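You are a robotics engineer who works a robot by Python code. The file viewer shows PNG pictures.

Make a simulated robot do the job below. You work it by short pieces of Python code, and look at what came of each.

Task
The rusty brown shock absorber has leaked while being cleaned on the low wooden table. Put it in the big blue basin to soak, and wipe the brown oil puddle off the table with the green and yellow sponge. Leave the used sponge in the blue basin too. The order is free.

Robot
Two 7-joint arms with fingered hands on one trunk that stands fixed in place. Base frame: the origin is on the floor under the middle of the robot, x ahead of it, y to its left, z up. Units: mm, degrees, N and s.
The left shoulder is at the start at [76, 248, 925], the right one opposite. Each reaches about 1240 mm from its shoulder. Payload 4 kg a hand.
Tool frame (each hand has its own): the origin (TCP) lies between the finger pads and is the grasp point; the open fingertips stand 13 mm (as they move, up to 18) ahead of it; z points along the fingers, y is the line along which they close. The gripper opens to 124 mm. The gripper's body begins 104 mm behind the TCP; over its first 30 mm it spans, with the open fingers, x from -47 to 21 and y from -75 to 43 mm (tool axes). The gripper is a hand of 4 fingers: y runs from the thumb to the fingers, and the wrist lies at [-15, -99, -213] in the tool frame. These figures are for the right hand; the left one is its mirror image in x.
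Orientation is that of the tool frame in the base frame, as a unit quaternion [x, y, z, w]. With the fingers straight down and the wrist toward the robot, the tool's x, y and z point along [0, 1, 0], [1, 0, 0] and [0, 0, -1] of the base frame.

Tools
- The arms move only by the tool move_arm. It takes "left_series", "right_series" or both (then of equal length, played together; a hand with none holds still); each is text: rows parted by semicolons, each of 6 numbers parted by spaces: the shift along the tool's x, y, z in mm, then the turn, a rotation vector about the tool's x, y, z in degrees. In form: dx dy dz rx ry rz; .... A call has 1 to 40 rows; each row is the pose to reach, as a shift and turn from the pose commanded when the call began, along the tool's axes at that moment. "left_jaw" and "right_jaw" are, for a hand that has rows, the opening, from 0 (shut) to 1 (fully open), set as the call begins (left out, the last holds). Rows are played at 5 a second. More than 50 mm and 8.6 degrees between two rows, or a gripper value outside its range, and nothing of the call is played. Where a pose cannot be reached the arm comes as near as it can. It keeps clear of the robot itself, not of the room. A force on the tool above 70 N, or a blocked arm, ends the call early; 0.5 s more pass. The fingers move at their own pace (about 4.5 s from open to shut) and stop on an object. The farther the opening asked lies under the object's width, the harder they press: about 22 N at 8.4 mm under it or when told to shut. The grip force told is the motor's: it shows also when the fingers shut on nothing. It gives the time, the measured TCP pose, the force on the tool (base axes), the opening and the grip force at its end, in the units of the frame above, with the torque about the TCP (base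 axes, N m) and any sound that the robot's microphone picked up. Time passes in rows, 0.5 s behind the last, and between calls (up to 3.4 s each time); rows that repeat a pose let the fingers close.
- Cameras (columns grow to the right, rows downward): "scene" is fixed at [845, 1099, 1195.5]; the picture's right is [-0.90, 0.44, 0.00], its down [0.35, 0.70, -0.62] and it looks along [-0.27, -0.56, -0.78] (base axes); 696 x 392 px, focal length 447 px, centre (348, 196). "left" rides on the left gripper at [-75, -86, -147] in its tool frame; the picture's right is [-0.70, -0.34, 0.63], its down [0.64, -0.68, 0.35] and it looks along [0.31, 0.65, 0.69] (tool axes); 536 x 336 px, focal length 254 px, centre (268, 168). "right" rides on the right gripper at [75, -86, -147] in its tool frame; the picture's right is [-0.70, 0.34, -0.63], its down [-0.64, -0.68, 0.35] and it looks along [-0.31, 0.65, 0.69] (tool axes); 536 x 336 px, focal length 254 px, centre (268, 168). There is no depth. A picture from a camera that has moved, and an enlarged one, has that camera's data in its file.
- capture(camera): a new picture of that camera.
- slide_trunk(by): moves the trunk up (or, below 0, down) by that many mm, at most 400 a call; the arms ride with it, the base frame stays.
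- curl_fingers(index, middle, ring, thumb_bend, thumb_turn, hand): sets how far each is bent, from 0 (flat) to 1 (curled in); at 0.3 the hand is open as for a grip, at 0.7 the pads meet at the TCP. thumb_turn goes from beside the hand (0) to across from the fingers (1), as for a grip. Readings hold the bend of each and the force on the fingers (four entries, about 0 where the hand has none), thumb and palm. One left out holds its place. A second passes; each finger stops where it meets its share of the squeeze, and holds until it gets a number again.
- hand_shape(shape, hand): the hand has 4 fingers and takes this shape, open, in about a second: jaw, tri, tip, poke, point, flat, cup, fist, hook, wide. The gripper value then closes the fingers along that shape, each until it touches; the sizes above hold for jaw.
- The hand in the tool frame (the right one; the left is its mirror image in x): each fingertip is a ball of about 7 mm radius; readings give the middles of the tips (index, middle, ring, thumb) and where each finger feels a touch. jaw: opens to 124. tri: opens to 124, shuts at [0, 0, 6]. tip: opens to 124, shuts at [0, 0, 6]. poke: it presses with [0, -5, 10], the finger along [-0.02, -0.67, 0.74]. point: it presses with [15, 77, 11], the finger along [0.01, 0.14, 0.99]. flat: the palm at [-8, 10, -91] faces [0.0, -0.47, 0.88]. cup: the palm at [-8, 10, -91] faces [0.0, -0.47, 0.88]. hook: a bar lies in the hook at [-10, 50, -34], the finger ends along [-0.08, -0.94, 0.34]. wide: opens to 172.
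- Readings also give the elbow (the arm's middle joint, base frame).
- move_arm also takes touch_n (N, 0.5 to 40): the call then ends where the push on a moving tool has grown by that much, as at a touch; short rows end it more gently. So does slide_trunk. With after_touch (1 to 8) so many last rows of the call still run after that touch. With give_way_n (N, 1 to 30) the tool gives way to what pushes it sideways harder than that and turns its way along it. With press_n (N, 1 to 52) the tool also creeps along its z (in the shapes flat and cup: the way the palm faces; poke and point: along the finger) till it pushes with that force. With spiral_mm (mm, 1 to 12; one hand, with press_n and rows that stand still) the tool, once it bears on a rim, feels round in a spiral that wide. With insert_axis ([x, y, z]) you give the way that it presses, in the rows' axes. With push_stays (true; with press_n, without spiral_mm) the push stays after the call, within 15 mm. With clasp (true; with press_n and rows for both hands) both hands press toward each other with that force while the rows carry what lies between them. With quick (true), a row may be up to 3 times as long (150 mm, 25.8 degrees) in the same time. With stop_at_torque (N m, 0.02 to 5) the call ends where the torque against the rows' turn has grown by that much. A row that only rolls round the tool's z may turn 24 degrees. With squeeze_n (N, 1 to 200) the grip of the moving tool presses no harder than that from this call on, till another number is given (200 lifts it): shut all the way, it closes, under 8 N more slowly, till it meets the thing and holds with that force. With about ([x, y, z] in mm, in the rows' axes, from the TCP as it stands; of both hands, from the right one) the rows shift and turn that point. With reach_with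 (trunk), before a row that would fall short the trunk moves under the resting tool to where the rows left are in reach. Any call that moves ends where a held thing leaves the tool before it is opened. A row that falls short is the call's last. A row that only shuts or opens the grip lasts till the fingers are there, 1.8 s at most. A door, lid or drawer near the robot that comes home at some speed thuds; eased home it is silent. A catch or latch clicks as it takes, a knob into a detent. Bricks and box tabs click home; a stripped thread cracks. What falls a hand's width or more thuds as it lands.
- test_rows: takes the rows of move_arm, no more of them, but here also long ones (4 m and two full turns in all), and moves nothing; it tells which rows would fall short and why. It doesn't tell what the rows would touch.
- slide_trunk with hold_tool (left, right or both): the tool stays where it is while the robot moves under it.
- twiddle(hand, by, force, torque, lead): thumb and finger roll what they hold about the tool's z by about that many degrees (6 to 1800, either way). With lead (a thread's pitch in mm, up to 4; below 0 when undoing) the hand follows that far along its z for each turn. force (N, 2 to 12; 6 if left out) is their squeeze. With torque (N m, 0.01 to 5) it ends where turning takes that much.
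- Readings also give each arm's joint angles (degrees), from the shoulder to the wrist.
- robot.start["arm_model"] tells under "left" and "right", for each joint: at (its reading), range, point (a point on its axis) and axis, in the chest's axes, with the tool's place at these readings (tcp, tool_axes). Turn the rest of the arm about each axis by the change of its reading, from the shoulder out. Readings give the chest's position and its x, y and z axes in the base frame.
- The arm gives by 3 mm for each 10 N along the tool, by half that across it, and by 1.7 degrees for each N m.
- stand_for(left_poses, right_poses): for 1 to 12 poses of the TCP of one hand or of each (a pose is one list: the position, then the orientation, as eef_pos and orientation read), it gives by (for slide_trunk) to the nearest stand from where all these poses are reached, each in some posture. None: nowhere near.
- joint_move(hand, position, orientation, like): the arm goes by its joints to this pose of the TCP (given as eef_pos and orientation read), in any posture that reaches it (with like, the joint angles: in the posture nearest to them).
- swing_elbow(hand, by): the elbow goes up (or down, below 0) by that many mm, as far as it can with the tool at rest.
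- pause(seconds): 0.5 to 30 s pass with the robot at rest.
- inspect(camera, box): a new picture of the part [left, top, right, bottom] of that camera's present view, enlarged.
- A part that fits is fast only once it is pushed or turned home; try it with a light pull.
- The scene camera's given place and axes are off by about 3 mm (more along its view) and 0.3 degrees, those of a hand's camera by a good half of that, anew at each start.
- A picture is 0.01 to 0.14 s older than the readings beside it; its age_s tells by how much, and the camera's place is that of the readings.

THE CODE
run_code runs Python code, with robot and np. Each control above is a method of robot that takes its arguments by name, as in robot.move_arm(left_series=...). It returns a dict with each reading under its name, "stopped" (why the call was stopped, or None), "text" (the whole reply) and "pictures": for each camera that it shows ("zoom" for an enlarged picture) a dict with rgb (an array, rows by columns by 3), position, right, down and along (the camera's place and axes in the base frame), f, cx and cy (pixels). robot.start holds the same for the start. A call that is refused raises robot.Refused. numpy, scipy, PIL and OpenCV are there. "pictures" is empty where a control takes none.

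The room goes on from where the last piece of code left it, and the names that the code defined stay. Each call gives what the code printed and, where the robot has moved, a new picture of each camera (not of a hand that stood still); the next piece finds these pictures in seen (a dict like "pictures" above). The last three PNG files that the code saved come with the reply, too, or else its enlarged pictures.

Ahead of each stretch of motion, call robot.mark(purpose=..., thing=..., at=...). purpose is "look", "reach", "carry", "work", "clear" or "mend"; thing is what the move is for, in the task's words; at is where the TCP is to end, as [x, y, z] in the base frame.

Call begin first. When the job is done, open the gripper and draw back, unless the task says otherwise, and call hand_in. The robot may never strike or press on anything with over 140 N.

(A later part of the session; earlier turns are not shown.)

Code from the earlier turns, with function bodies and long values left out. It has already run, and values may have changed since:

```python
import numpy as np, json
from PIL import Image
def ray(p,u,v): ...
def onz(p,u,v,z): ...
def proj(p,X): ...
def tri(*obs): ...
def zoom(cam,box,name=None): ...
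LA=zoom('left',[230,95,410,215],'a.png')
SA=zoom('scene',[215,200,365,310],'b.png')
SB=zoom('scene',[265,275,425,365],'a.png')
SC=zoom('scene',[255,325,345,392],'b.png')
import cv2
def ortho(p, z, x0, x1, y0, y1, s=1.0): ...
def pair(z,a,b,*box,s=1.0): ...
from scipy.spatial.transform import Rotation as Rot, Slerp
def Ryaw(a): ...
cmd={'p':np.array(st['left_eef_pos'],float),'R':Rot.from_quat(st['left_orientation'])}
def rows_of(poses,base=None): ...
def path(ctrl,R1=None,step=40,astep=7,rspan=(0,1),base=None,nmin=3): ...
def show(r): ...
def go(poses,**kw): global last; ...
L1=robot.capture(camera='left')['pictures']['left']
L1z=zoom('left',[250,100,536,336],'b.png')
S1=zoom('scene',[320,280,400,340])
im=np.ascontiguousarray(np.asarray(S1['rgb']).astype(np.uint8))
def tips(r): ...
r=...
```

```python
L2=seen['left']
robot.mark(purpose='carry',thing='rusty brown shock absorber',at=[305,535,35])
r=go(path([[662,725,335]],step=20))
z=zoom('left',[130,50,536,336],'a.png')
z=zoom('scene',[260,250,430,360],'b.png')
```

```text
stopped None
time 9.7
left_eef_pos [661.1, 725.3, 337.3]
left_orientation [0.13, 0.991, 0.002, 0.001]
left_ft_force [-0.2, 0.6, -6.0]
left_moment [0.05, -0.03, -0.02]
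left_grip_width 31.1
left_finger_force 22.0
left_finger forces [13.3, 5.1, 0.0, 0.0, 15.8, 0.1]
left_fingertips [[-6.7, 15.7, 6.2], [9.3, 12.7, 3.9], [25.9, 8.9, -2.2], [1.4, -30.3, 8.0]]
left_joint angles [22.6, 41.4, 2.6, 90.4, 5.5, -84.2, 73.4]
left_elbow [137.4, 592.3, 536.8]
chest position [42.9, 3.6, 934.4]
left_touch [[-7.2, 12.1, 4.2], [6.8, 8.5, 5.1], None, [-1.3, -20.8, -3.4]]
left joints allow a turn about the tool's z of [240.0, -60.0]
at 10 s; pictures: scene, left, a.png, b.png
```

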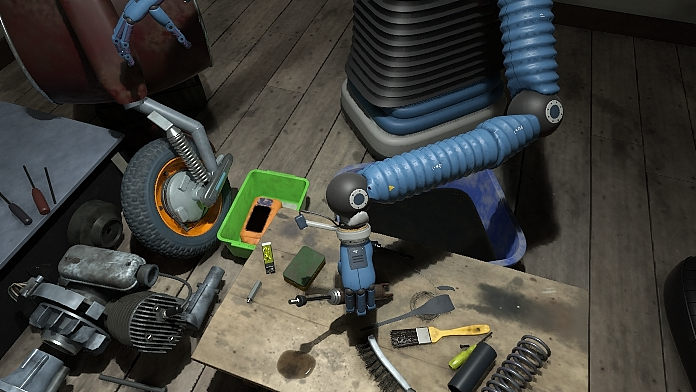

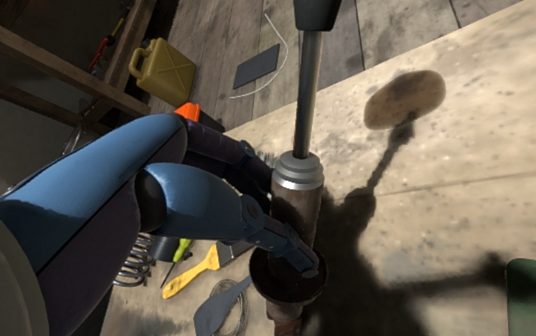

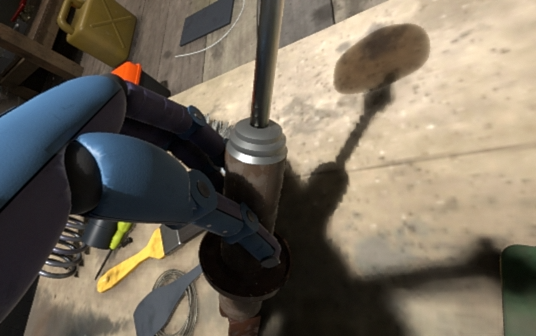

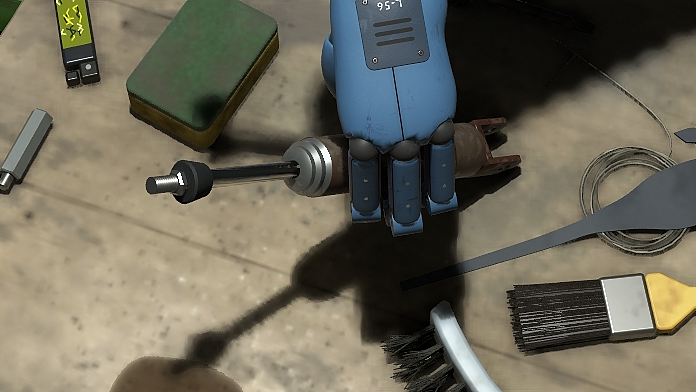

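```python
L3=seen['left'];S3=z
L3z=zoom('left',[200,0,420,200],'a.png')
L3y=zoom('left',[200,150,420,336],'b.png')
S3b=zoom('scene',[360,275,420,315],'c.png')
Rn=Rot.from_quat(last['left_orientation']);pn=np.array(last['left_eef_pos'])
a,e=tri((L3,300,156),(S3,297,168));print('collar',a,e,Rn.inv().apply(a-pn))
b,e=tri((L3,313,28),(S3,203,179));print('bumper base',b,e,Rn.inv().apply(b-pn))
d=(a-b)/np.linalg.norm(a-b);print(d*100,np.degrees(np.arcsin(d[2])))
print('fork hole',a+d*185,onz(S3,505,162,252),onz(S3,490,125,252))
```

```text
collar [704.1 727.4 367.2] [3.0, 3.0] [-41.   13.2 -29.8]
bumper base [757.8 730.1 410.9] [1.9, 1.9] [-92.3  29.9 -73.3]
[-77.5  -3.9 -63.1] -39.102609568199924
fork hole [560.7 720.2 250.5] [559.4 731.  252. ] [555.3 703.9 252. ]
at 10 s; pictures: a.png, b.png, c.png
```

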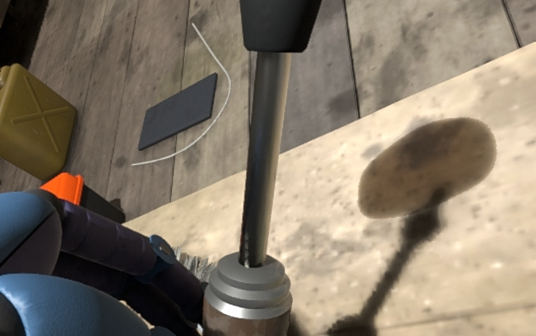

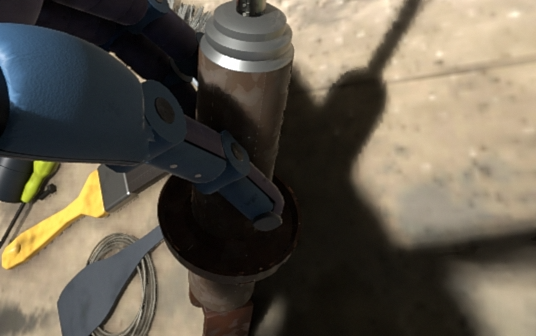

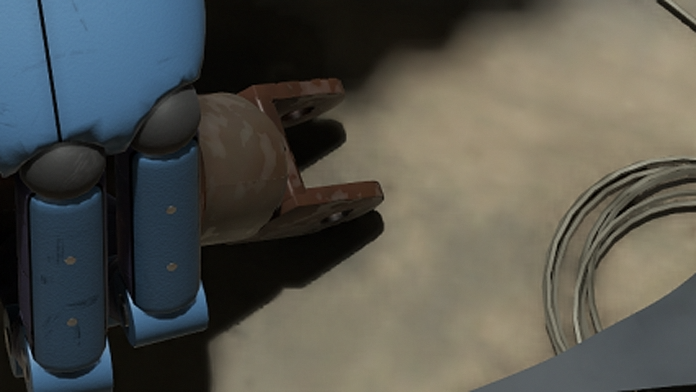

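```python
robot.mark(purpose='mend',thing='rusty brown shock absorber',at=[678,714,273])
P=path([[674,720,310],[678,714,273]],step=12)
r=go(P+[P[-1]]*2)
z=zoom('scene',[260,260,430,360],'b.png');S4=z
```

```text
stopped None
time 12.0
left_eef_pos [680.1, 717.4, 290.4]
left_orientation [0.133, 0.991, 0.004, 0.0]
left_ft_force [-3.9, 4.9, 25.6]
left_moment [0.06, 0.25, -0.12]
left_grip_width 19.3
left_finger_force 5.3
left_finger forces [9.1, 17.4, 0.0, 0.1, 2.4, 0.0]
left_fingertips [[-5.0, -5.7, -2.3], [9.1, 5.9, 1.3], [26.5, 8.1, -0.9], [0.8, -25.3, 7.8]]
left_joint angles [25.5, 38.7, -0.8, 83.8, 2.6, -79.7, 74.5]
left_elbow [159.5, 574.9, 522.5]
chest position [41.4, 2.6, 936.5]
left_mean force [-3.67, 4.26, 26.42]
left_touch [[-0.7, -7.6, 4.7], [14.0, 2.4, 7.9], None, [0.3, -17.8, 8.3]]
left joints allow a turn about the tool's z of [230.0, -150.0]
at 12 s; pictures: scene, left, b.png
```

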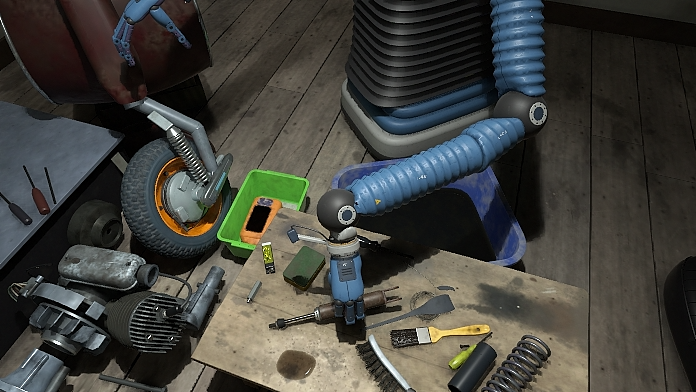

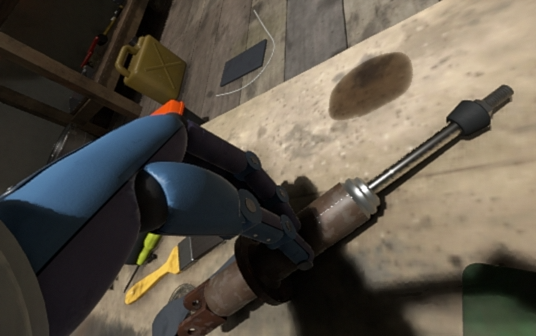

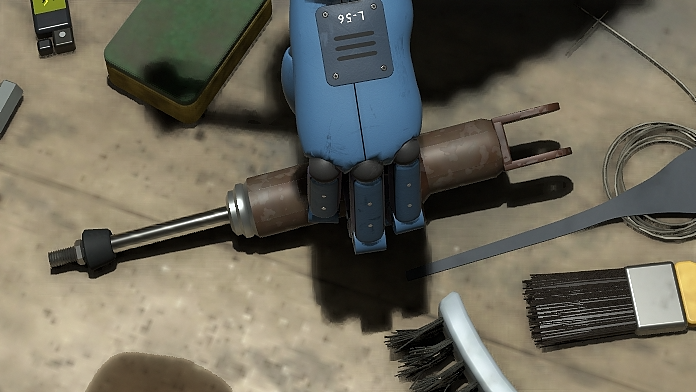

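```python
print(last['text'][-400:])
robot.mark(purpose='mend',thing='rusty brown shock absorber',at=[678,716,302])
P=path([[678,716,302]],step=16)
r=go(P,left_jaw=0.68)
print(r['left_bend'])
S5=zoom('scene',[260,260,430,360],'b.png')
L5=robot.capture(camera='left')['pictures']['left']
L5z=zoom('left',[130,80,536,336],'a.png')
```

```text
5.2], [-9.4, 68.8, 4.6], [-25.9, 70.1, 0.3], [0.0, -69.0, 0.8]]
right_joint angles: [62.0, 6.2, -40.4, 94.1, 8.7, -94.7, 40.8]
right_elbow: [451.2, -280.8, 570.5]
left joints allow a turn about the tool's z of: [230.0, -150.0]
trunk travel left (down, up): [-105.0, 373.0]
chest position: [41.4, 2.6, 936.5]
chest axes: [[0.9446, -0.0003, -0.3281], [-0.0002, 1.0, -0.0015], [0.3281, 0.0014, 0.9446]]
stopped None
time 13.1
left_eef_pos [677.2, 715.2, 303.8]
left_orientation [0.131, 0.991, 0.001, 0.001]
left_ft_force [0.3, 0.2, 0.8]
left_moment [-0.03, 0.01, 0.01]
left_grip_width 85.0
left_finger_force 0.1
left_finger forces [0.1, 0.0, 0.0, 0.0, 0.0, 0.0]
left_fingertips [[-7.6, 48.3, 5.2], [9.1, 49.1, 4.8], [25.6, 49.9, 0.3], [-0.3, -49.8, 4.0]]
left_joint angles [24.9, 39.2, 0.2, 86.1, 3.3, -81.6, 74.2]
left_elbow [154.9, 577.4, 526.8]
chest position [43.7, 3.0, 935.8]
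left joints allow a turn about the tool's z of [240.0, -70.0]
[0.43, 0.43, 0.43, 0.43, 0.99]
at 13 s; pictures: scene, left, b.png, a.png
```

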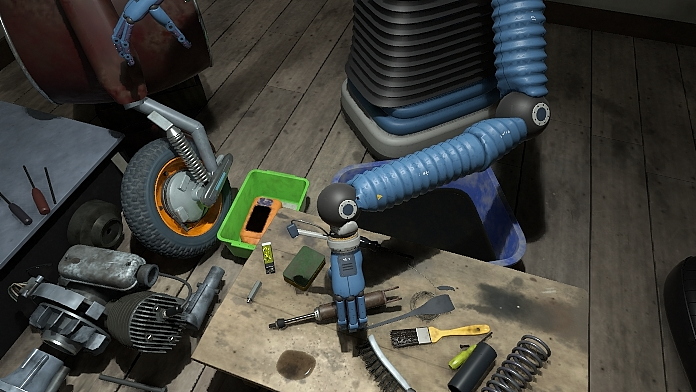

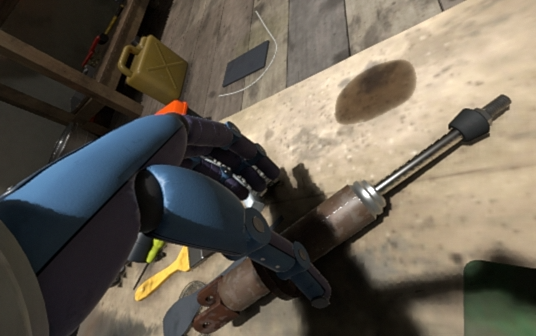

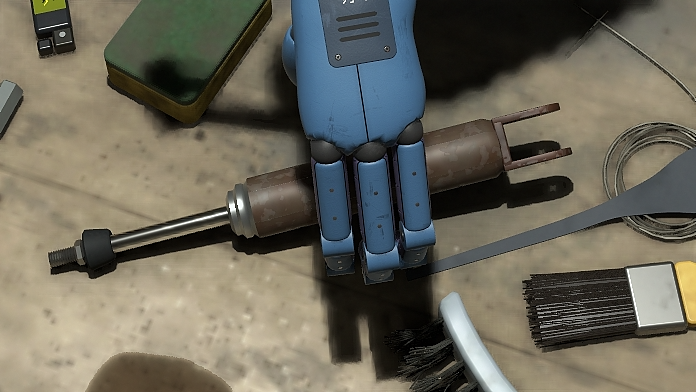

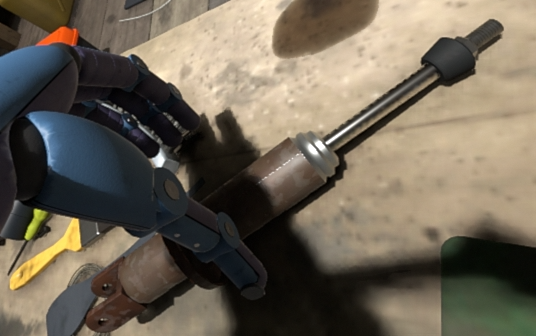

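```python
t=tri((L5z,497,25),(S5,49,259));print('tip',t)
print('bumper base',tri((L5z,432,72),(S5,112,245)))
c=tri((L5z,329,144),(S5,229,216));print('collar',c)
f1=tri((L5z,93,291),(S5,571,151));f2=tri((L5z,89,326),(S5,559,106));print(f1,f2)
Image.fromarray(pair(265,S5,L5,521,860,640,820,s=2.5)).save('a.png')
# shape along the axis from the first picture
T0=np.array([818.2,687.3,248.3]);F0=np.array([530.4,766.3,281.5]);u=(F0-T0)/np.linalg.norm(F0-T0);print(np.linalg.norm(F0-T0),u*100)
im=np.ascontiguousarray(np.asarray(SB['rgb']).astype(np.uint8));im=cv2.resize(im,None,fx=2,fy=2)
e1=np.cross(u,[0,0,1]);e1/=np.linalg.norm(e1);e2=np.cross(e1,u)
for s,rr in [(0,5),(103,5),(116,17.5),(200,34),(207,34),(258,17.5)]:
    for a in np.radians(np.arange(0,181,6)):
        q=proj(SB,T0+u*s+rr*(e1*np.cos(a)+e2*np.sin(a)))*2
        cv2.circle(im,(int(q[0]),int(q[1])),1,(0,255,0),-1)
Image.fromarray(im).save('b.png')
```

```text
tip (array([832.8, 675. , 247. ]), [1.6, 1.6])
bumper base (array([798.1, 683.8, 248.4]), [1.4, 1.4])
collar (array([733.8, 700. , 254.4]), [2.3, 2.3])
(array([544.8, 759.3, 274.7]), [0.6, 0.6]) (array([539.9, 735.7, 283.7]), [0.6, 0.6])
300.2866630405021 [-95.8  26.3  11.1]
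at 13 s; pictures: a.png, b.png
```

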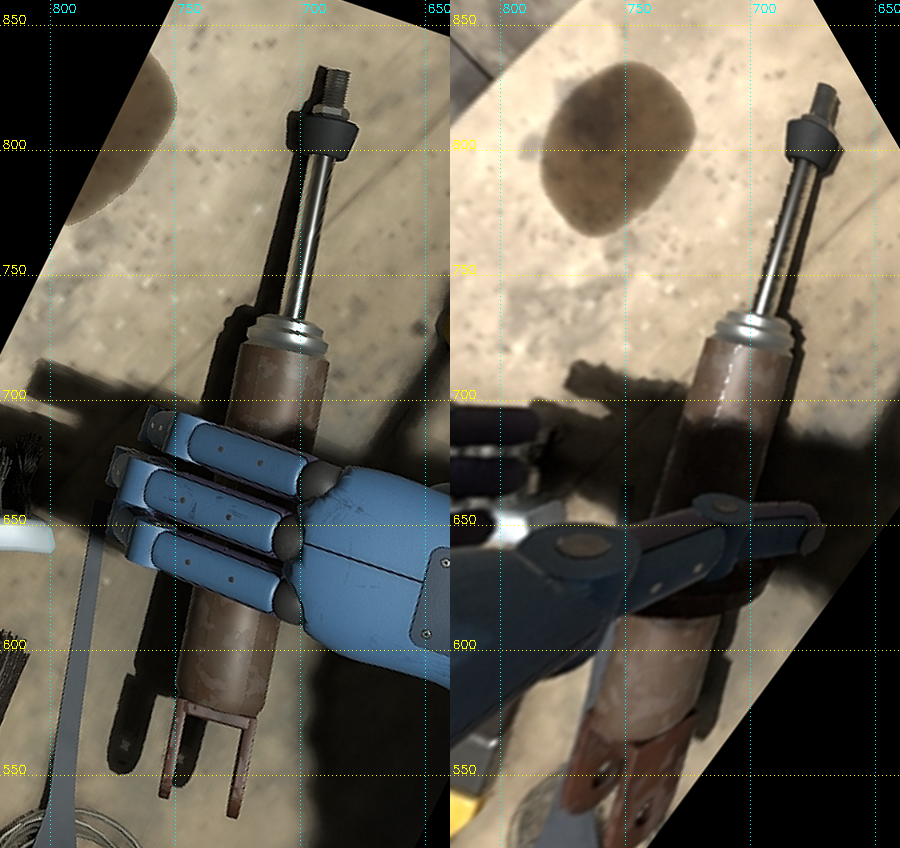

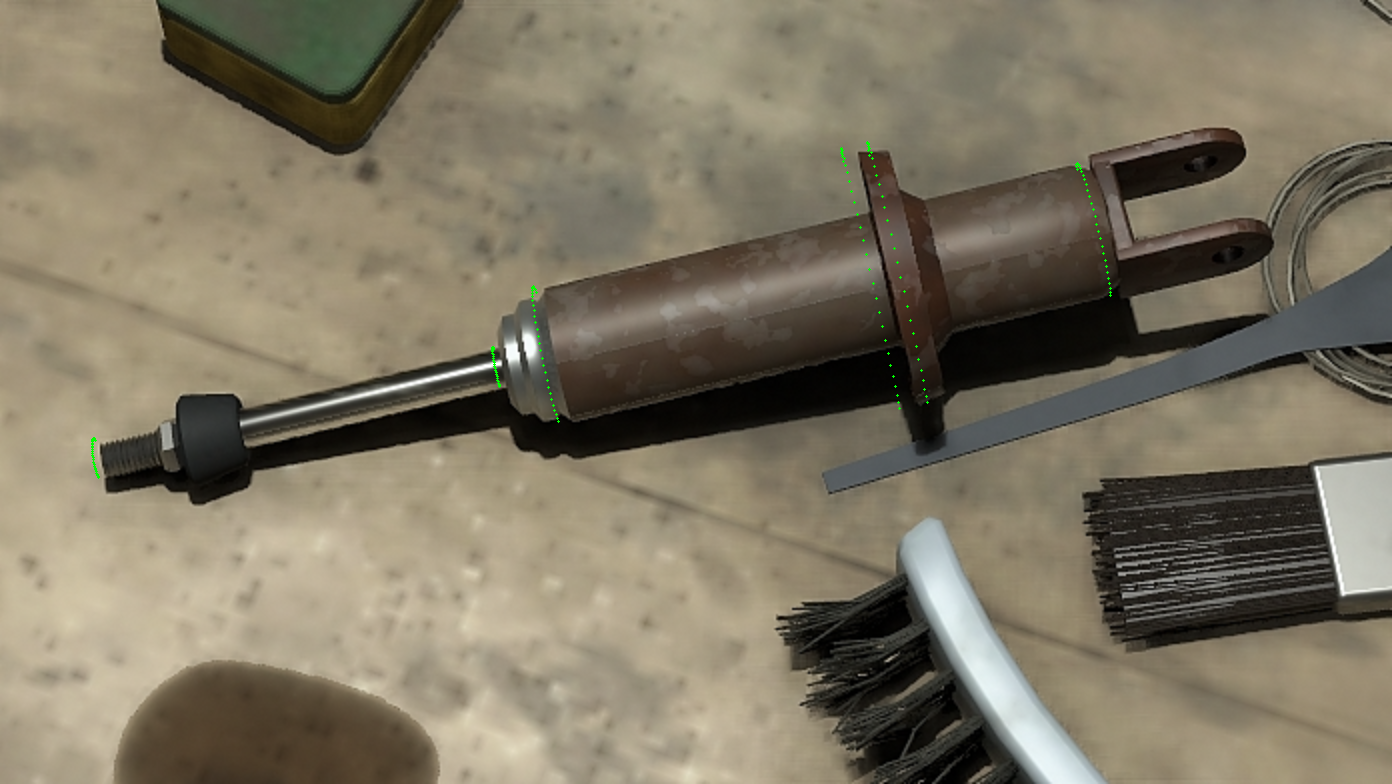

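```python
from scipy.optimize import least_squares
def ortho_raw(p,z,x0,x1,y0,y1,s):
    xs=np.arange(x0,x1,1/s);ys=np.arange(y0,y1,1/s)
    X,Y=np.meshgrid(xs,ys,indexing='ij')
    D=np.stack([X,Y,np.full_like(X,z)],-1)-np.array(p['position'])
    a=D@np.array(p['along'])
    u=p['cx']+p['f']*(D@np.array(p['right']))/a-0.5;v=p['cy']+p['f']*(D@np.array(p['down']))/a-0.5
    h,w=p['rgb'].shape[:2]
    im=cv2.remap(np.asarray(p['rgb']).astype(np.float32),u.astype(np.float32),v.astype(np.float32),cv2.INTER_LINEAR)
    ok=(u>1)&(u<w-2)&(v>1)&(v<h-2)&(a>0)
    return im,ok
SF=zoom('scene',[190,270,370,392]);SG=zoom('scene',[220,200,400,310])
hands={'L0':LA,'L1':L1,'L2':L2,'L3':L3,'L5':L5}
scs={'SB':SB,'SC':SC,'SA':SA,'SF':SF}
s=2;matches=[]
def hp(im):
    g=np.log(im.mean(-1)+5);return cv2.GaussianBlur(g,(0,0),1.5)-cv2.GaussianBlur(g,(0,0),10)
box=(600,1000,380,860)
O={k:ortho_raw(p,240,*box,s) for k,p in {**hands,**scs}.items()};H={k:hp(v[0]) for k,v in O.items()}
for hk in hands:
  for sk in scs:
    for i in range(60,740,40):
      for j in range(60,900,40):
        w=28;m=26
        x=box[0]+i/s;y=box[2]+j/s
        if not(775<0.7*x+0.714*y<1160) or (0.673*x-0.74*y)>160: continue
        if not(O[hk][1][i-w:i+w,j-w:j+w].all() and O[sk][1][i-w-12:i+w+12,j-w-12:j+w+12].all()):continue
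        if O[hk][0][i-w-6:i+w+6,j-w-6:j+w+6].mean(-1).min()<55 or O[sk][0][i-w-6:i+w+6,j-w-6:j+w+6].mean(-1).min()<35: continue
        res=cv2.matchTemplate(H[sk][i-w-m:i+w+m,j-w-m:j+w+m],H[hk][i-w:i+w,j-w:j+w],cv2.TM_CCOEFF_NORMED)
        _,mx,_,loc=cv2.minMaxLoc(res)
        if mx>0.72:
            d=np.array([loc[1]-m,loc[0]-m])/s
            matches.append((hk,proj(hands[hk],[x,y,240]),sk,proj(scs[sk],[x+d[0],y+d[1],240]),d))
for hk in hands:
    D=np.array([m[4] for m in matches if m[0]==hk]);print(hk,len(D),np.median(D,0) if len(D) else None,D.std(0) if len(D) else None)
def corr(p,e):
    B=np.stack([p['right'],p['down'],p['along']],1);B2=B@Rot.from_rotvec(e[3:],degrees=True).as_matrix()
    q=dict(p);q['position']=np.array(p['position'])+B@e[:3];q['right'],q['down'],q['along']=B2.T;return q
hk_=list(hands)
def resid(v):
    eh,es,z=v[:6],v[6:12],v[12];per=v[13:].reshape(-1,6)
    Hc={k:corr(hands[k],eh+per[i]) for i,k in enumerate(hk_)};Sc={k:corr(p,es) for k,p in scs.items()}
    out=[(onz(Hc[h],*a,z)-onz(Sc[s_],*b,z))[:2]/0.5 for h,a,s_,b,_ in matches]
    out=np.concatenate(out);out=np.sign(out)*np.sqrt(2*np.log1p(out**2/2))
    return np.r_[out,eh/np.r_[[1.8]*3,[.18]*3],es/np.r_[3,3,5,[.3]*3],(per/np.r_[[.5]*3,[.08]*3]).ravel()]
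v0=np.zeros(13+6*len(hk_));v0[12]=240
sol=least_squares(resid,v0);sd=np.sqrt(np.diag(np.linalg.inv(sol.jac.T@sol.jac)))
np.set_printoptions(precision=2,suppress=True)
print(sol.x[:13],sd[:13],np.sqrt(np.mean(sol.fun**2)));print(sol.x[13:].reshape(-1,6))
EH,ES=sol.x[:6],sol.x[6:12]
cH=lambda p:corr(p,EH);cS=lambda p:corr(p,ES)
for n,a,b in [('tip',(497,25),(49,259)),('bump',(432,72),(112,245)),('collar',(329,144),(229,216)),('f1',(93,291),(571,151)),('f2',(89,326),(559,106))]:
    print(n,tri((cH(L5z),*a),(cS(S5),*b)))
```

```text
L0 48 [-8.5  7. ] [4.5 4.7]
L1 53 [-3.   1.5] [0.7 0.9]
L2 43 [-3.   5.5] [1. 1.]
L3 34 [-3.   3.5] [0.7 0.9]
L5 67 [-2.  5.] [0.9 0.9]
[  1.58   1.76  -2.67  -0.15   0.19  -0.02  -0.71   0.38   1.38   0.14
  -0.34  -0.13 236.15] [1.42 1.09 1.32 0.11 0.09 0.12 2.18 2.11 2.77 0.11 0.11 0.14 2.06] 0.9283209749671848
[[ 0.05  0.26  0.01 -0.01  0.02 -0.  ]
 [ 0.59  0.37 -0.22 -0.04  0.08  0.01]
 [-0.55  0.05 -0.41 -0.   -0.04 -0.03]
 [-0.13  0.28 -0.32 -0.03 -0.    0.01]
 [ 0.15 -0.82  0.73  0.06 -0.03  0.  ]]
tip (array([835.8, 670.6, 244.4]), [0.2, 0.2])
bump (array([800.7, 679.4, 246.3]), [0.6, 0.6])
collar (array([735.9, 695.4, 253.8]), [0.1, 0.1])
f1 (array([548.2, 753.5, 276. ]), [0.7, 0.7])
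f2 (array([543.5, 730. , 285.3]), [0.6, 0.6])
at 13 s; pictures: 042_zoom.png, 043_zoom.png
```

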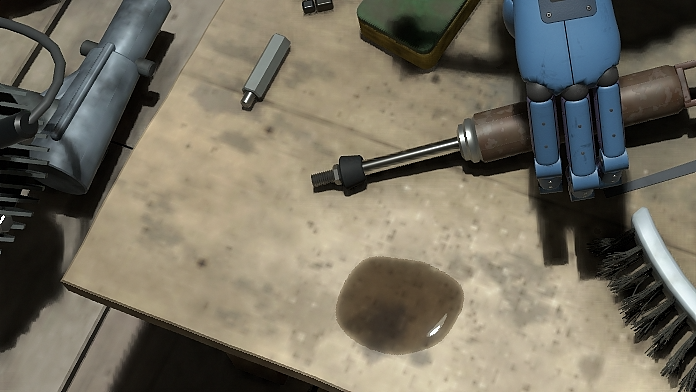

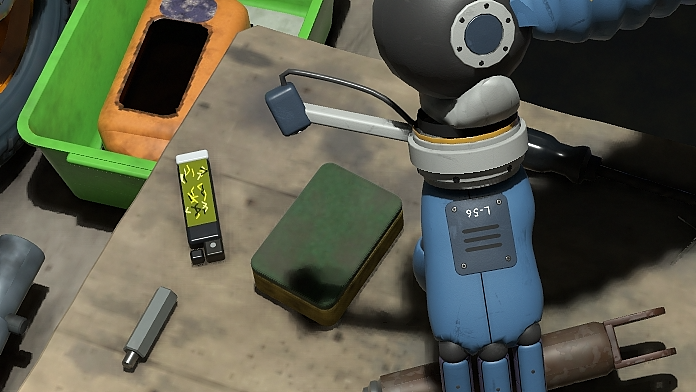

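```python
T1=np.array([835.8,670.6,243.5]);F1=np.array([545.8,741.8,280]);u=(F1-T1)/np.linalg.norm(F1-T1);print(u,np.linalg.norm(F1-T1))
e1=np.cross(u,[0,0,1]);e1/=np.linalg.norm(e1);e2=np.cross(e1,u)
def draw(p,name,k=2):
    im=cv2.resize(np.ascontiguousarray((255*(np.asarray(p['rgb'])/255.)**0.6).astype(np.uint8)),None,fx=k,fy=k)
    for s_,rr in [(0,5),(116,17.5),(203,33),(210,33),(258,17.5)]:
        for a in np.radians(np.arange(0,360,6)):
            q=proj(p,T1+u*s_+rr*(e1*np.cos(a)+e2*np.sin(a)))*k
            cv2.circle(im,(int(q[0]),int(q[1])),1,(0,255,0),-1)
    for t in tips(last):
        q=proj(p,t)*k;rad=7*p['f']/((t-p['position'])@p['along'])*k
        cv2.circle(im,(int(q[0]),int(q[1])),int(rad),(255,0,0),1)
    Image.fromarray(im).save(name)
L5y=zoom('left',[170,130,420,336])
draw(cH(L5y),'a.png');draw(L5y,'b.png');draw(cS(S5),'c.png')
print(T1+u*183)
```

```text
[-0.96  0.24  0.12] 300.834987991756
[659.39 713.91 265.7 ]
at 13 s; pictures: a.png, b.png, c.png
```

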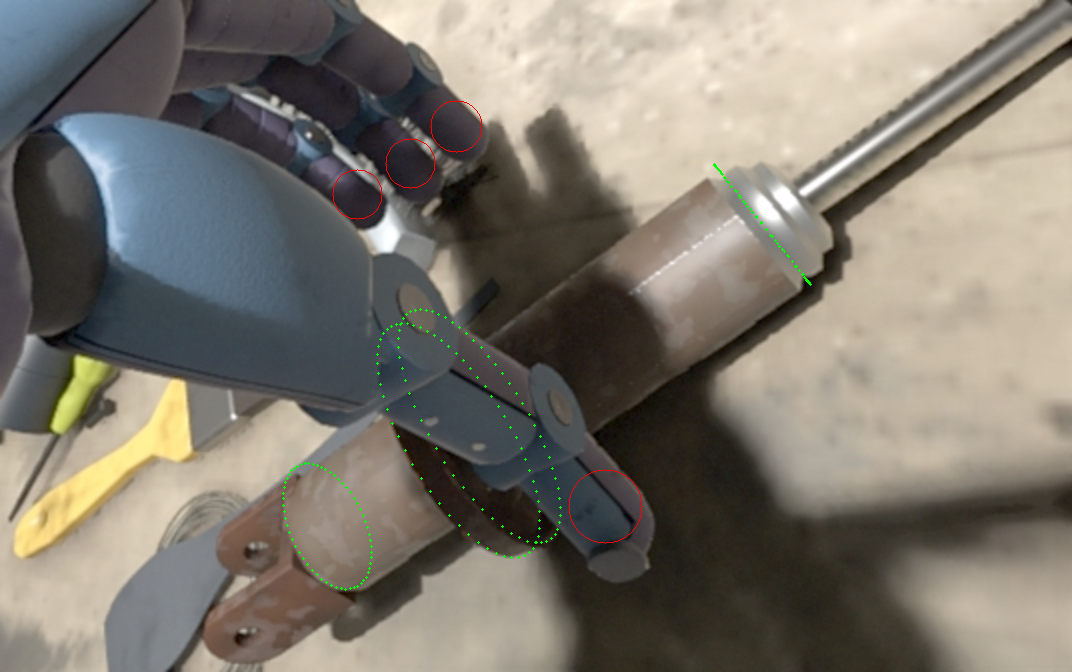

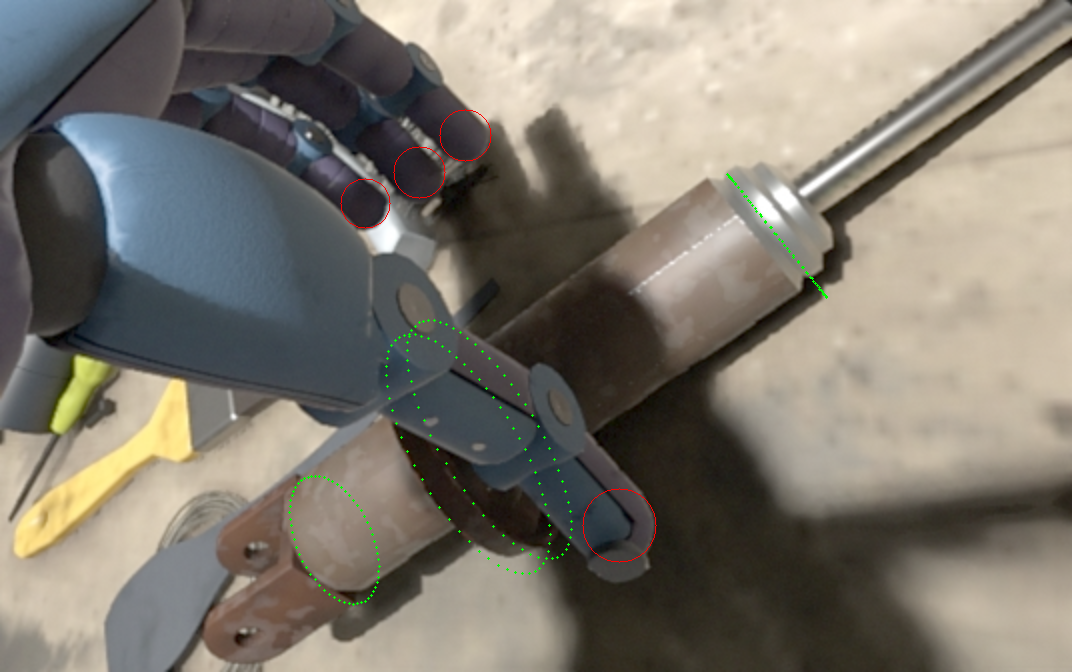

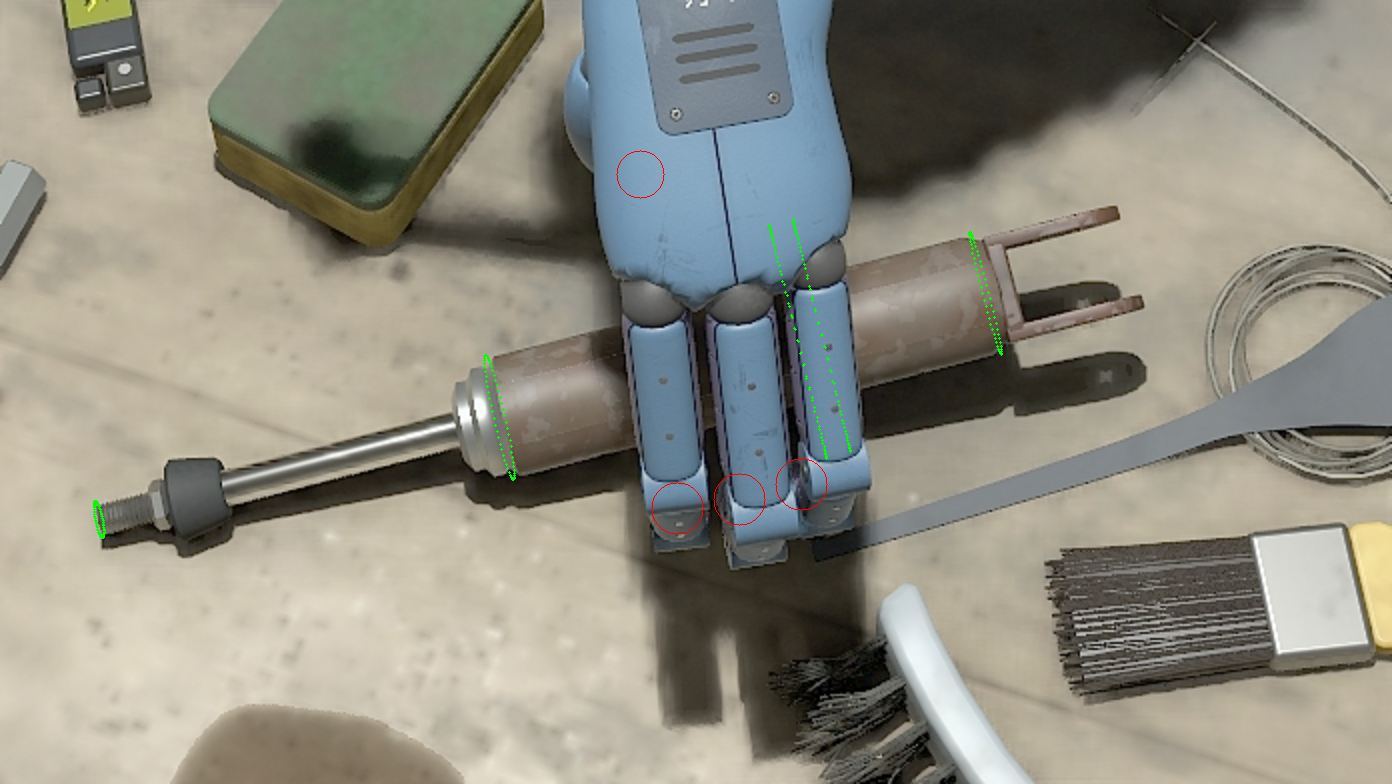

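```python
np.set_printoptions(precision=1,suppress=True)
RS2=Ryaw(76)
robot.mark(purpose='mend',thing='rusty brown shock absorber',at=[659,720,255])
P=path([[661,720,295],[659,720,255]],RS2,step=6)
r=go(P,touch_n=4)
if not r['stopped']:
    r=robot.curl_fingers(index=0.8,middle=0.8,thumb_bend=0.8,hand='left');last=r;show(r);print(r['left_bend'])
z=zoom('left',[170,130,420,336],'a.png')
z=zoom('scene',[260,260,430,360],'b.png')
```

```text
stopped None
time 16.2
left_eef_pos [658.0, 720.6, 258.3]
left_orientation [0.122, 0.993, -0.001, 0.0]
left_ft_force [-0.6, 0.2, -0.1]
left_moment [-0.01, 0.01, 0.01]
left_grip_width 84.9
left_finger_force 0.1
left_finger forces [0.1, 0.1, 0.0, 0.0, 0.0, 0.0]
left_fingertips [[-7.6, 48.3, 5.2], [9.1, 49.1, 4.8], [25.6, 49.9, 0.3], [-0.3, -49.8, 4.0]]
left_joint angles [22.9, 38.1, 0.1, 83.3, 2.2, -77.9, 76.2]
left_elbow [140.6, 569.3, 519.2]
chest position [43.6, 3.1, 935.7]
left joints allow a turn about the tool's z of [230.0, -150.0]
stopped None
time 17.5
left_eef_pos [657.3, 719.0, 256.8]
left_orientation [0.124, 0.992, -0.003, -0.001]
left_ft_force [-1.5, -1.5, -0.4]
left_moment [-0.16, 0.05, -0.04]
left_grip_width 21.7
left_finger_force 24.6
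left_finger forces [13.7, 10.3, 0.0, 0.0, 25.0, 0.1]
left_fingertips [[-10.9, 27.7, 4.8], [9.6, 28.0, 2.2], [25.6, 49.9, 0.3], [-7.8, -9.1, 10.3]]
left_joint angles [22.9, 38.1, 0.1, 83.2, 2.4, -77.7, 76.1]
left_elbow [140.6, 569.3, 519.2]
chest position [43.7, 3.2, 935.6]
left_mean force [-0.16, -0.24, -0.04]
left_touch [[-11.9, 28.0, -2.2], [8.2, 25.1, -1.1], None, [-7.4, -0.8, -17.3]]
[0.57, 0.58, 0.43, 0.79, 0.98]
at 18 s; pictures: scene, left, a.png, b.png
```

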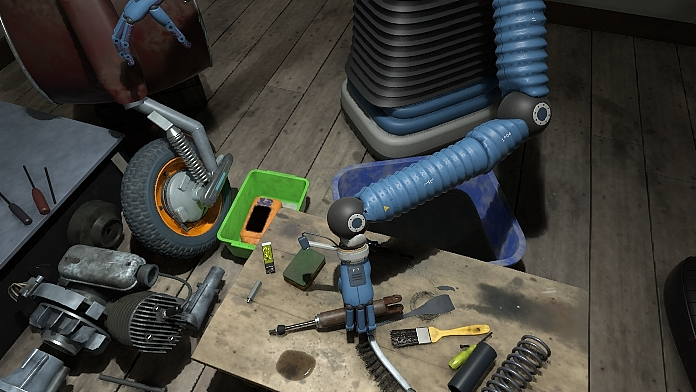

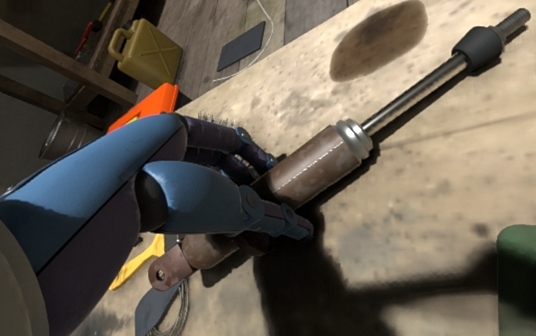

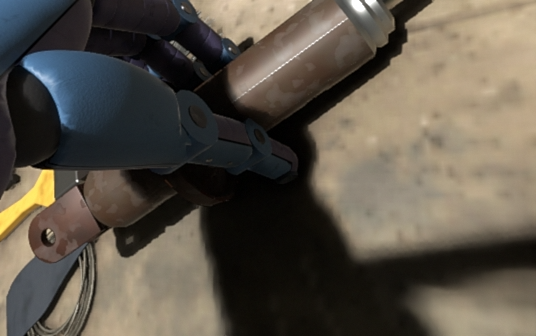

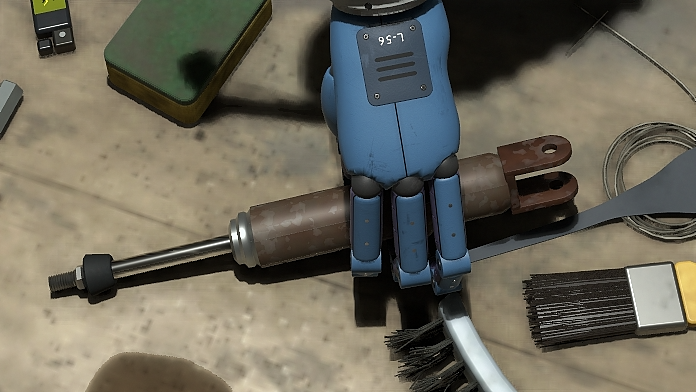

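```python
L6=seen['left']
robot.mark(purpose='carry',thing='rusty brown shock absorber',at=[305,525,30])
r=go(path([[657,714,285]],step=8))
z=zoom('left',[170,130,420,336],'a.png')
S7=zoom('scene',[260,260,430,360],'b.png')
```

```text
stopped None
time 19.1
left_eef_pos [657.2, 713.7, 287.9]
left_orientation [0.122, 0.993, -0.001, -0.002]
left_ft_force [-0.5, -1.1, -6.4]
left_moment [-0.09, 0.15, 0.0]
left_grip_width 20.9
left_finger_force 24.6
left_finger forces [16.6, 9.7, 0.1, 0.1, 22.3, 0.0]
left_fingertips [[-11.2, 30.1, 3.7], [8.5, 29.4, 1.8], [25.6, 49.9, 0.3], [-8.0, -5.2, 8.6]]
left_joint angles [22.4, 38.8, 1.1, 87.1, 2.8, -81.3, 75.4]
left_elbow [137.4, 572.0, 523.3]
chest position [43.7, 4.5, 935.0]
left_touch [[-11.7, 29.5, -1.7], [7.9, 25.9, -0.4], None, [-8.1, 2.0, -16.9]]
left joints allow a turn about the tool's z of [240.0, -160.0]
at 19 s; pictures: scene, left, a.png, b.png
```

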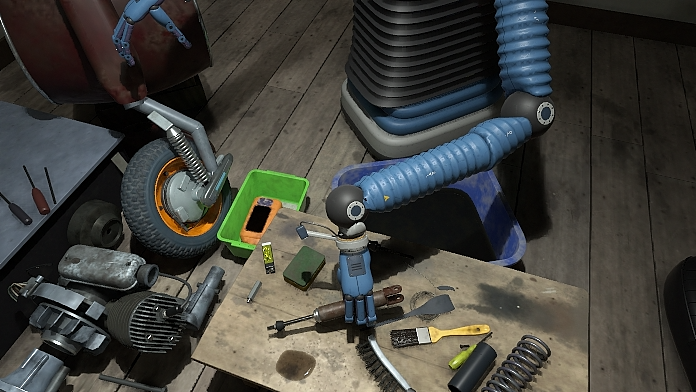

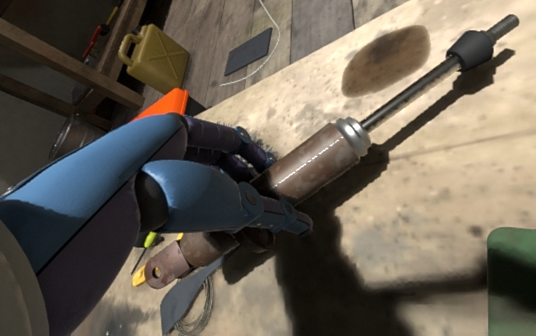

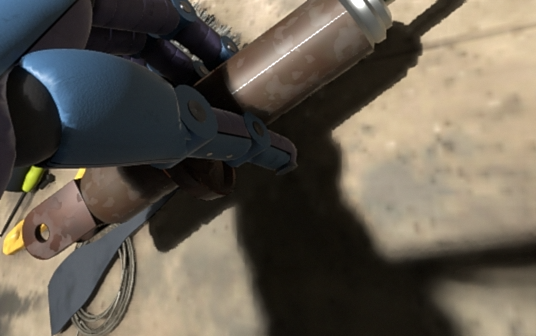

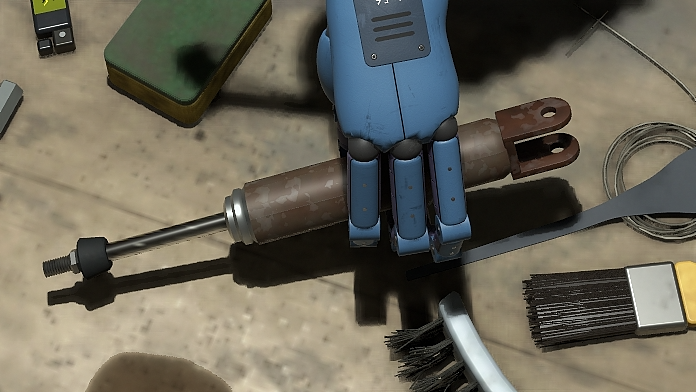

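```python
L7=seen['left']
Rn=Rot.from_quat(last['left_orientation']);pn=np.array(last['left_eef_pos'])
t,e=tri((L7,516,19),(S7,43,268));tipT=Rn.inv().apply(t-pn);print('tip',t,e,tipT)
P=path([[645,708,365],[400,590,370],[280,530,345],[290,540,180],[292,543,70]],step=36)
print(len(P))
cl=[]
for p,R in P:
    q=p+R.apply(tipT);d=749.7-(0.7*q[0]+0.714*q[1]);cl.append(np.hypot(max(d,0),max(q[2]-240,0)))
print(np.round(cl))
tr=robot.test_rows(left_series=rows_of(P))['text'];print(tr)
if 'every row' in tr and min(cl[3:])>40:
    robot.mark(purpose='carry',thing='rusty brown shock absorber',at=[292,543,25])
    r=go(P)
    z=zoom('scene',[320,130,560,290],'a.png')
```

```text
tip [837.8 689.  271.3] [1.7, 1.7] [-181.3   19.8   15.9]
27
[ 32.  39.  51.  67.  83.  96. 106. 110. 112. 112. 112. 111. 108. 105.
  99.  89.  74.  61.  57.  55.  53.  51.  50.  50.  49.  49.  49.]
every row is in reach
left fingertips at the last pose, as now bent (base frame): [[310.0, 570.0, 68.0], [291.0, 573.0, 70.0], [279.0, 598.0, 72.0], [298.0, 536.0, 62.0]]
stopped None
time 25.8
left_eef_pos [292.0, 543.5, 72.2]
left_orientation [0.122, 0.993, -0.001, -0.001]
left_ft_force [-0.7, 0.2, -7.4]
left_moment [-0.06, 0.12, 0.04]
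left_grip_width 20.5
left_finger_force 24.4
left_finger forces [16.8, 9.7, 0.0, 0.0, 22.1, 0.1]
left_fingertips [[-10.7, 30.8, 4.4], [8.5, 29.4, 1.8], [25.6, 49.9, 0.3], [-7.5, -3.8, 8.7]]
left_joint angles [-16.7, 22.9, 2.7, 101.5, -18.9, -63.9, 96.1]
left_elbow [-173.6, 454.8, 516.2]
chest position [41.1, 2.1, 936.3]
left_touch [[-12.2, 31.4, -1.4], [8.1, 26.8, -1.6], None, [-7.6, 2.1, -16.6]]
left joints allow a turn about the tool's z of [340.0, -100.0]
at 26 s; pictures: scene, left, a.png
```

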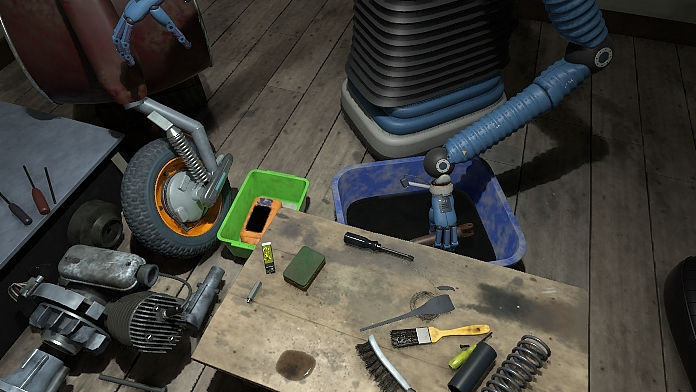

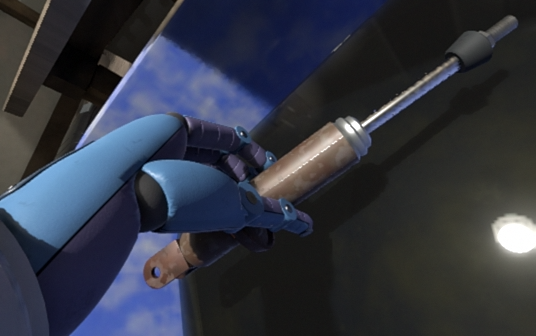

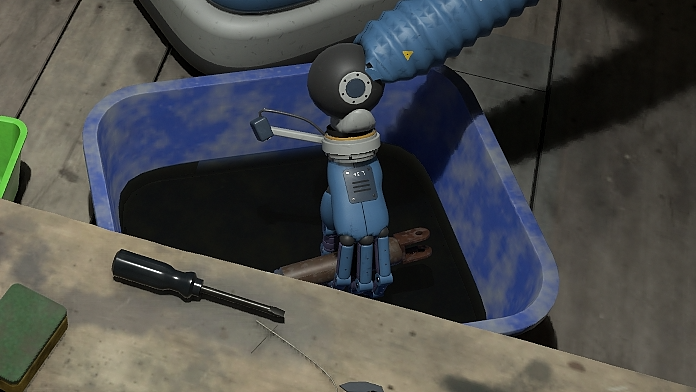

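```python
r=go(path([[292,543,17]],step=5),touch_n=5)
z=zoom('scene',[320,130,560,290],'a.png')
```

```text
stopped stopped in row 15 (left hand): the force on the tool changed by as much as was asked; the commanded pose now lies on the row's line, as far along as the tool got
time 29.6
left_eef_pos [292.1, 543.2, 19.8]
left_orientation [0.123, 0.992, 0.0, 0.0]
left_ft_force [-0.6, -0.2, -4.0]
left_moment [-0.09, 0.03, 0.0]
left_grip_width 19.9
left_finger_force 24.6
left_finger forces [15.2, 11.1, 0.0, 0.0, 23.0, 0.1]
left_fingertips [[-10.7, 30.8, 4.4], [7.5, 29.5, 2.9], [25.6, 49.9, 0.3], [-7.5, -3.8, 8.7]]
left_joint angles [-13.6, 21.3, 1.4, 93.8, -21.7, -59.2, 98.1]
left_elbow [-148.3, 438.8, 497.3]
chest position [41.2, 1.9, 935.9]
left_touch [[-12.1, 30.1, -0.9], [7.6, 25.6, -0.6], None, [-7.6, 2.2, -17.2]]
left joints allow a turn about the tool's z of [350.0, -100.0]
stopped in row 15 (left hand) the force on the tool changed by as much as was asked; the commanded pose now lies on the row's line, as far along as the tool got
at 30 s; pictures: scene, left, a.png
```

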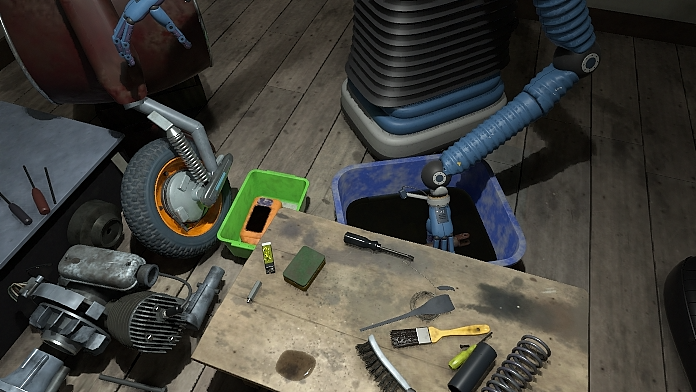

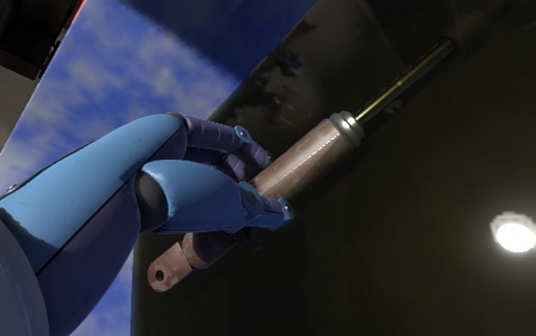

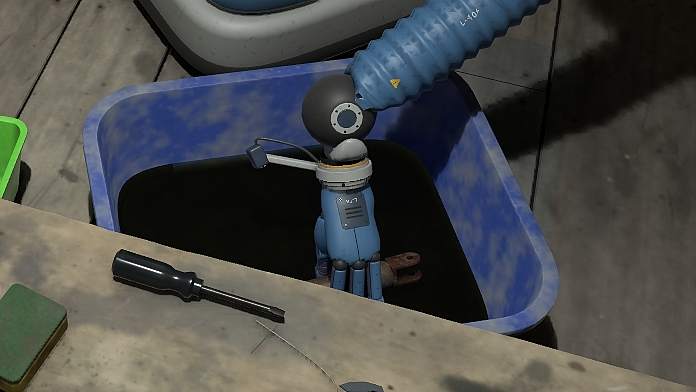

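```python
C=np.array([onz(SA,*q,268.5) for q in [(398,159),(477,197),(402,311),(319,267)]]);print(C,C.mean(0))
d=(C[3]-C[0]+C[2]-C[1])/2;print(np.linalg.norm(d),np.degrees(np.arctan2(d[1],d[0])),np.linalg.norm(C[1]-C[0]))
robot.mark(purpose='clear',thing='rusty brown shock absorber',at=[292,543,20])
r=robot.curl_fingers(index=0.38,middle=0.38,ring=0.38,thumb_bend=0.38,hand='left');last=r;show(r)
if abs(r['left_ft_force'][2])<2.5 and r['left_grip_width']>75:
    RP=Ryaw(124.5)
    P=path([[290,538,170],[310,525,345],[600,565,375],[708,579,335]],RP,step=46,rspan=(0.25,0.95))
    print(len(P),robot.test_rows(left_series=rows_of(P))['text'])
    robot.mark(purpose='reach',thing='green and yellow sponge',at=[708,579,261])
    r=go(P,left_jaw=0.8)
    L8=robot.capture(camera='left')['pictures']['left']
    L8z=zoom('left',[230,130,500,336],'a.png')
    z=zoom('scene',[320,130,560,290],'b.png')
```

```text
[[684.2 529.  268.5]
 [648.2 580.2 268.5]
 [726.  635.6 268.5]
 [762.3 582.7 268.5]] [705.2 581.9 268.5]
95.14951736249037 34.985367593967155 62.56424068306557
stopped None
time 30.7
left_eef_pos [292.1, 543.3, 19.8]
left_orientation [0.123, 0.992, 0.001, 0.001]
left_ft_force [0.1, 0.4, 2.8]
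left_moment [-0.04, 0.02, 0.01]
left_grip_width 75.9
left_finger_force 1.1
left_finger forces [0.0, 0.1, 0.0, 0.0, 2.2, 0.1]
left_fingertips [[-9.4, 55.5, 5.2], [8.9, 55.9, 4.0], [25.2, 56.7, 0.8], [-2.4, -34.0, 9.8]]
left_joint angles [-13.6, 21.2, 1.4, 93.7, -21.9, -59.1, 98.2]
left_elbow [-153.0, 435.0, 496.8]
chest position [41.4, 2.0, 936.7]
left_mean force [-0.08, 0.02, -0.66]
left_touch [None, None, None, [-2.2, -34.0, 16.2]]
at 31 s; pictures: scene, left
```

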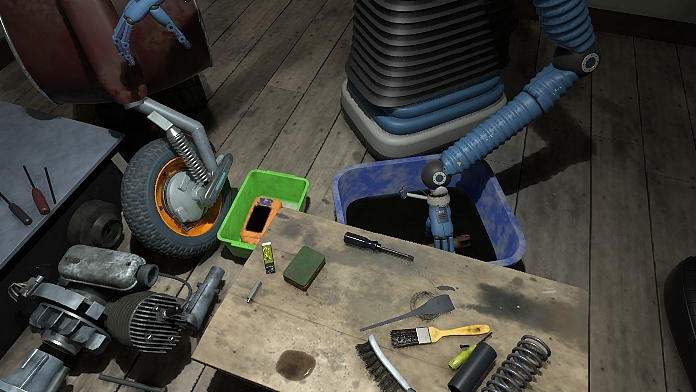

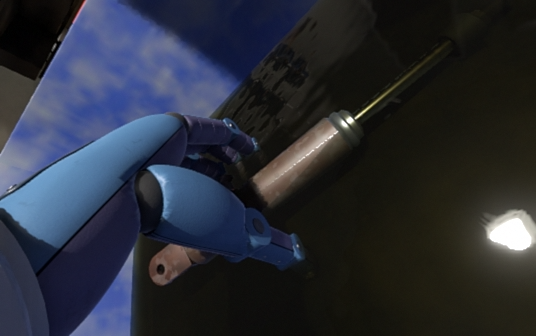

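```python
RP=Ryaw(125)
HP=np.array([[0,65,15],[30,65,15],[0,-65,18],[0,89,-30],[40,85,-30],[-90,-100,-140],[47,0,-100]])
def clear(P,extra=None):
    out=[]
    for p,R in P:
        Q=p+R.apply(HP if extra is None else np.vstack([HP,extra]));d=749.7-(0.7*Q[:,0]+0.714*Q[:,1])
        out.append(np.hypot(np.maximum(d,0),np.maximum(Q[:,2]-270,0)).min())
    return np.round(out)
P=path([[290,542,170],[310,530,350],[600,565,370],[707,580,330]],RP,step=46,rspan=(0.25,0.95))
tr=robot.test_rows(left_series=rows_of(P))['text'];print(len(P),tr,clear(P))
if 'every row' in tr and clear(P).min()>30:
    robot.mark(purpose='reach',thing='green and yellow sponge',at=[707,580,261])
    r=go(P,left_jaw=0.75)
    L8=robot.capture(camera='left')['pictures']['left']
    L8z=zoom('left',[230,130,500,336],'a.png')
    z=zoom('scene',[320,130,560,290],'b.png')
```

```text
21 every row is in reach
left fingertips at the last pose, as now bent (base frame): [[682.0, 631.0, 326.0], [667.0, 621.0, 327.0], [652.0, 612.0, 331.0], [728.0, 554.0, 321.0]] [ 81.  81.  81.  81.  82.  82.  81.  86. 100.  91.  82.  76.  76.  76.
  72.  68.  61.  54.  48.  43.  42.]
stopped None
time 36.1
left_eef_pos [706.0, 579.3, 330.0]
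left_orientation [-0.301, 0.954, 0.001, -0.001]
left_ft_force [-0.5, -0.2, -0.6]
left_moment [0.02, 0.02, -0.02]
left_grip_width 92.2
left_finger_force 0.1
left_finger forces [0.0, 0.0, 0.1, 0.0, 0.0, 0.1]
left_fingertips [[-8.3, 53.7, 5.8], [9.3, 53.9, 4.0], [26.5, 54.2, -0.1], [-0.5, -54.6, 3.9]]
left_joint angles [40.8, 8.6, 17.1, 81.5, -37.1, -111.4, 94.0]
left_elbow [300.1, 336.5, 464.2]
chest position [44.2, 1.2, 936.7]
left joints allow a turn about the tool's z of [310.0, -110.0]
at 36 s; pictures: scene, left, a.png, b.png
```

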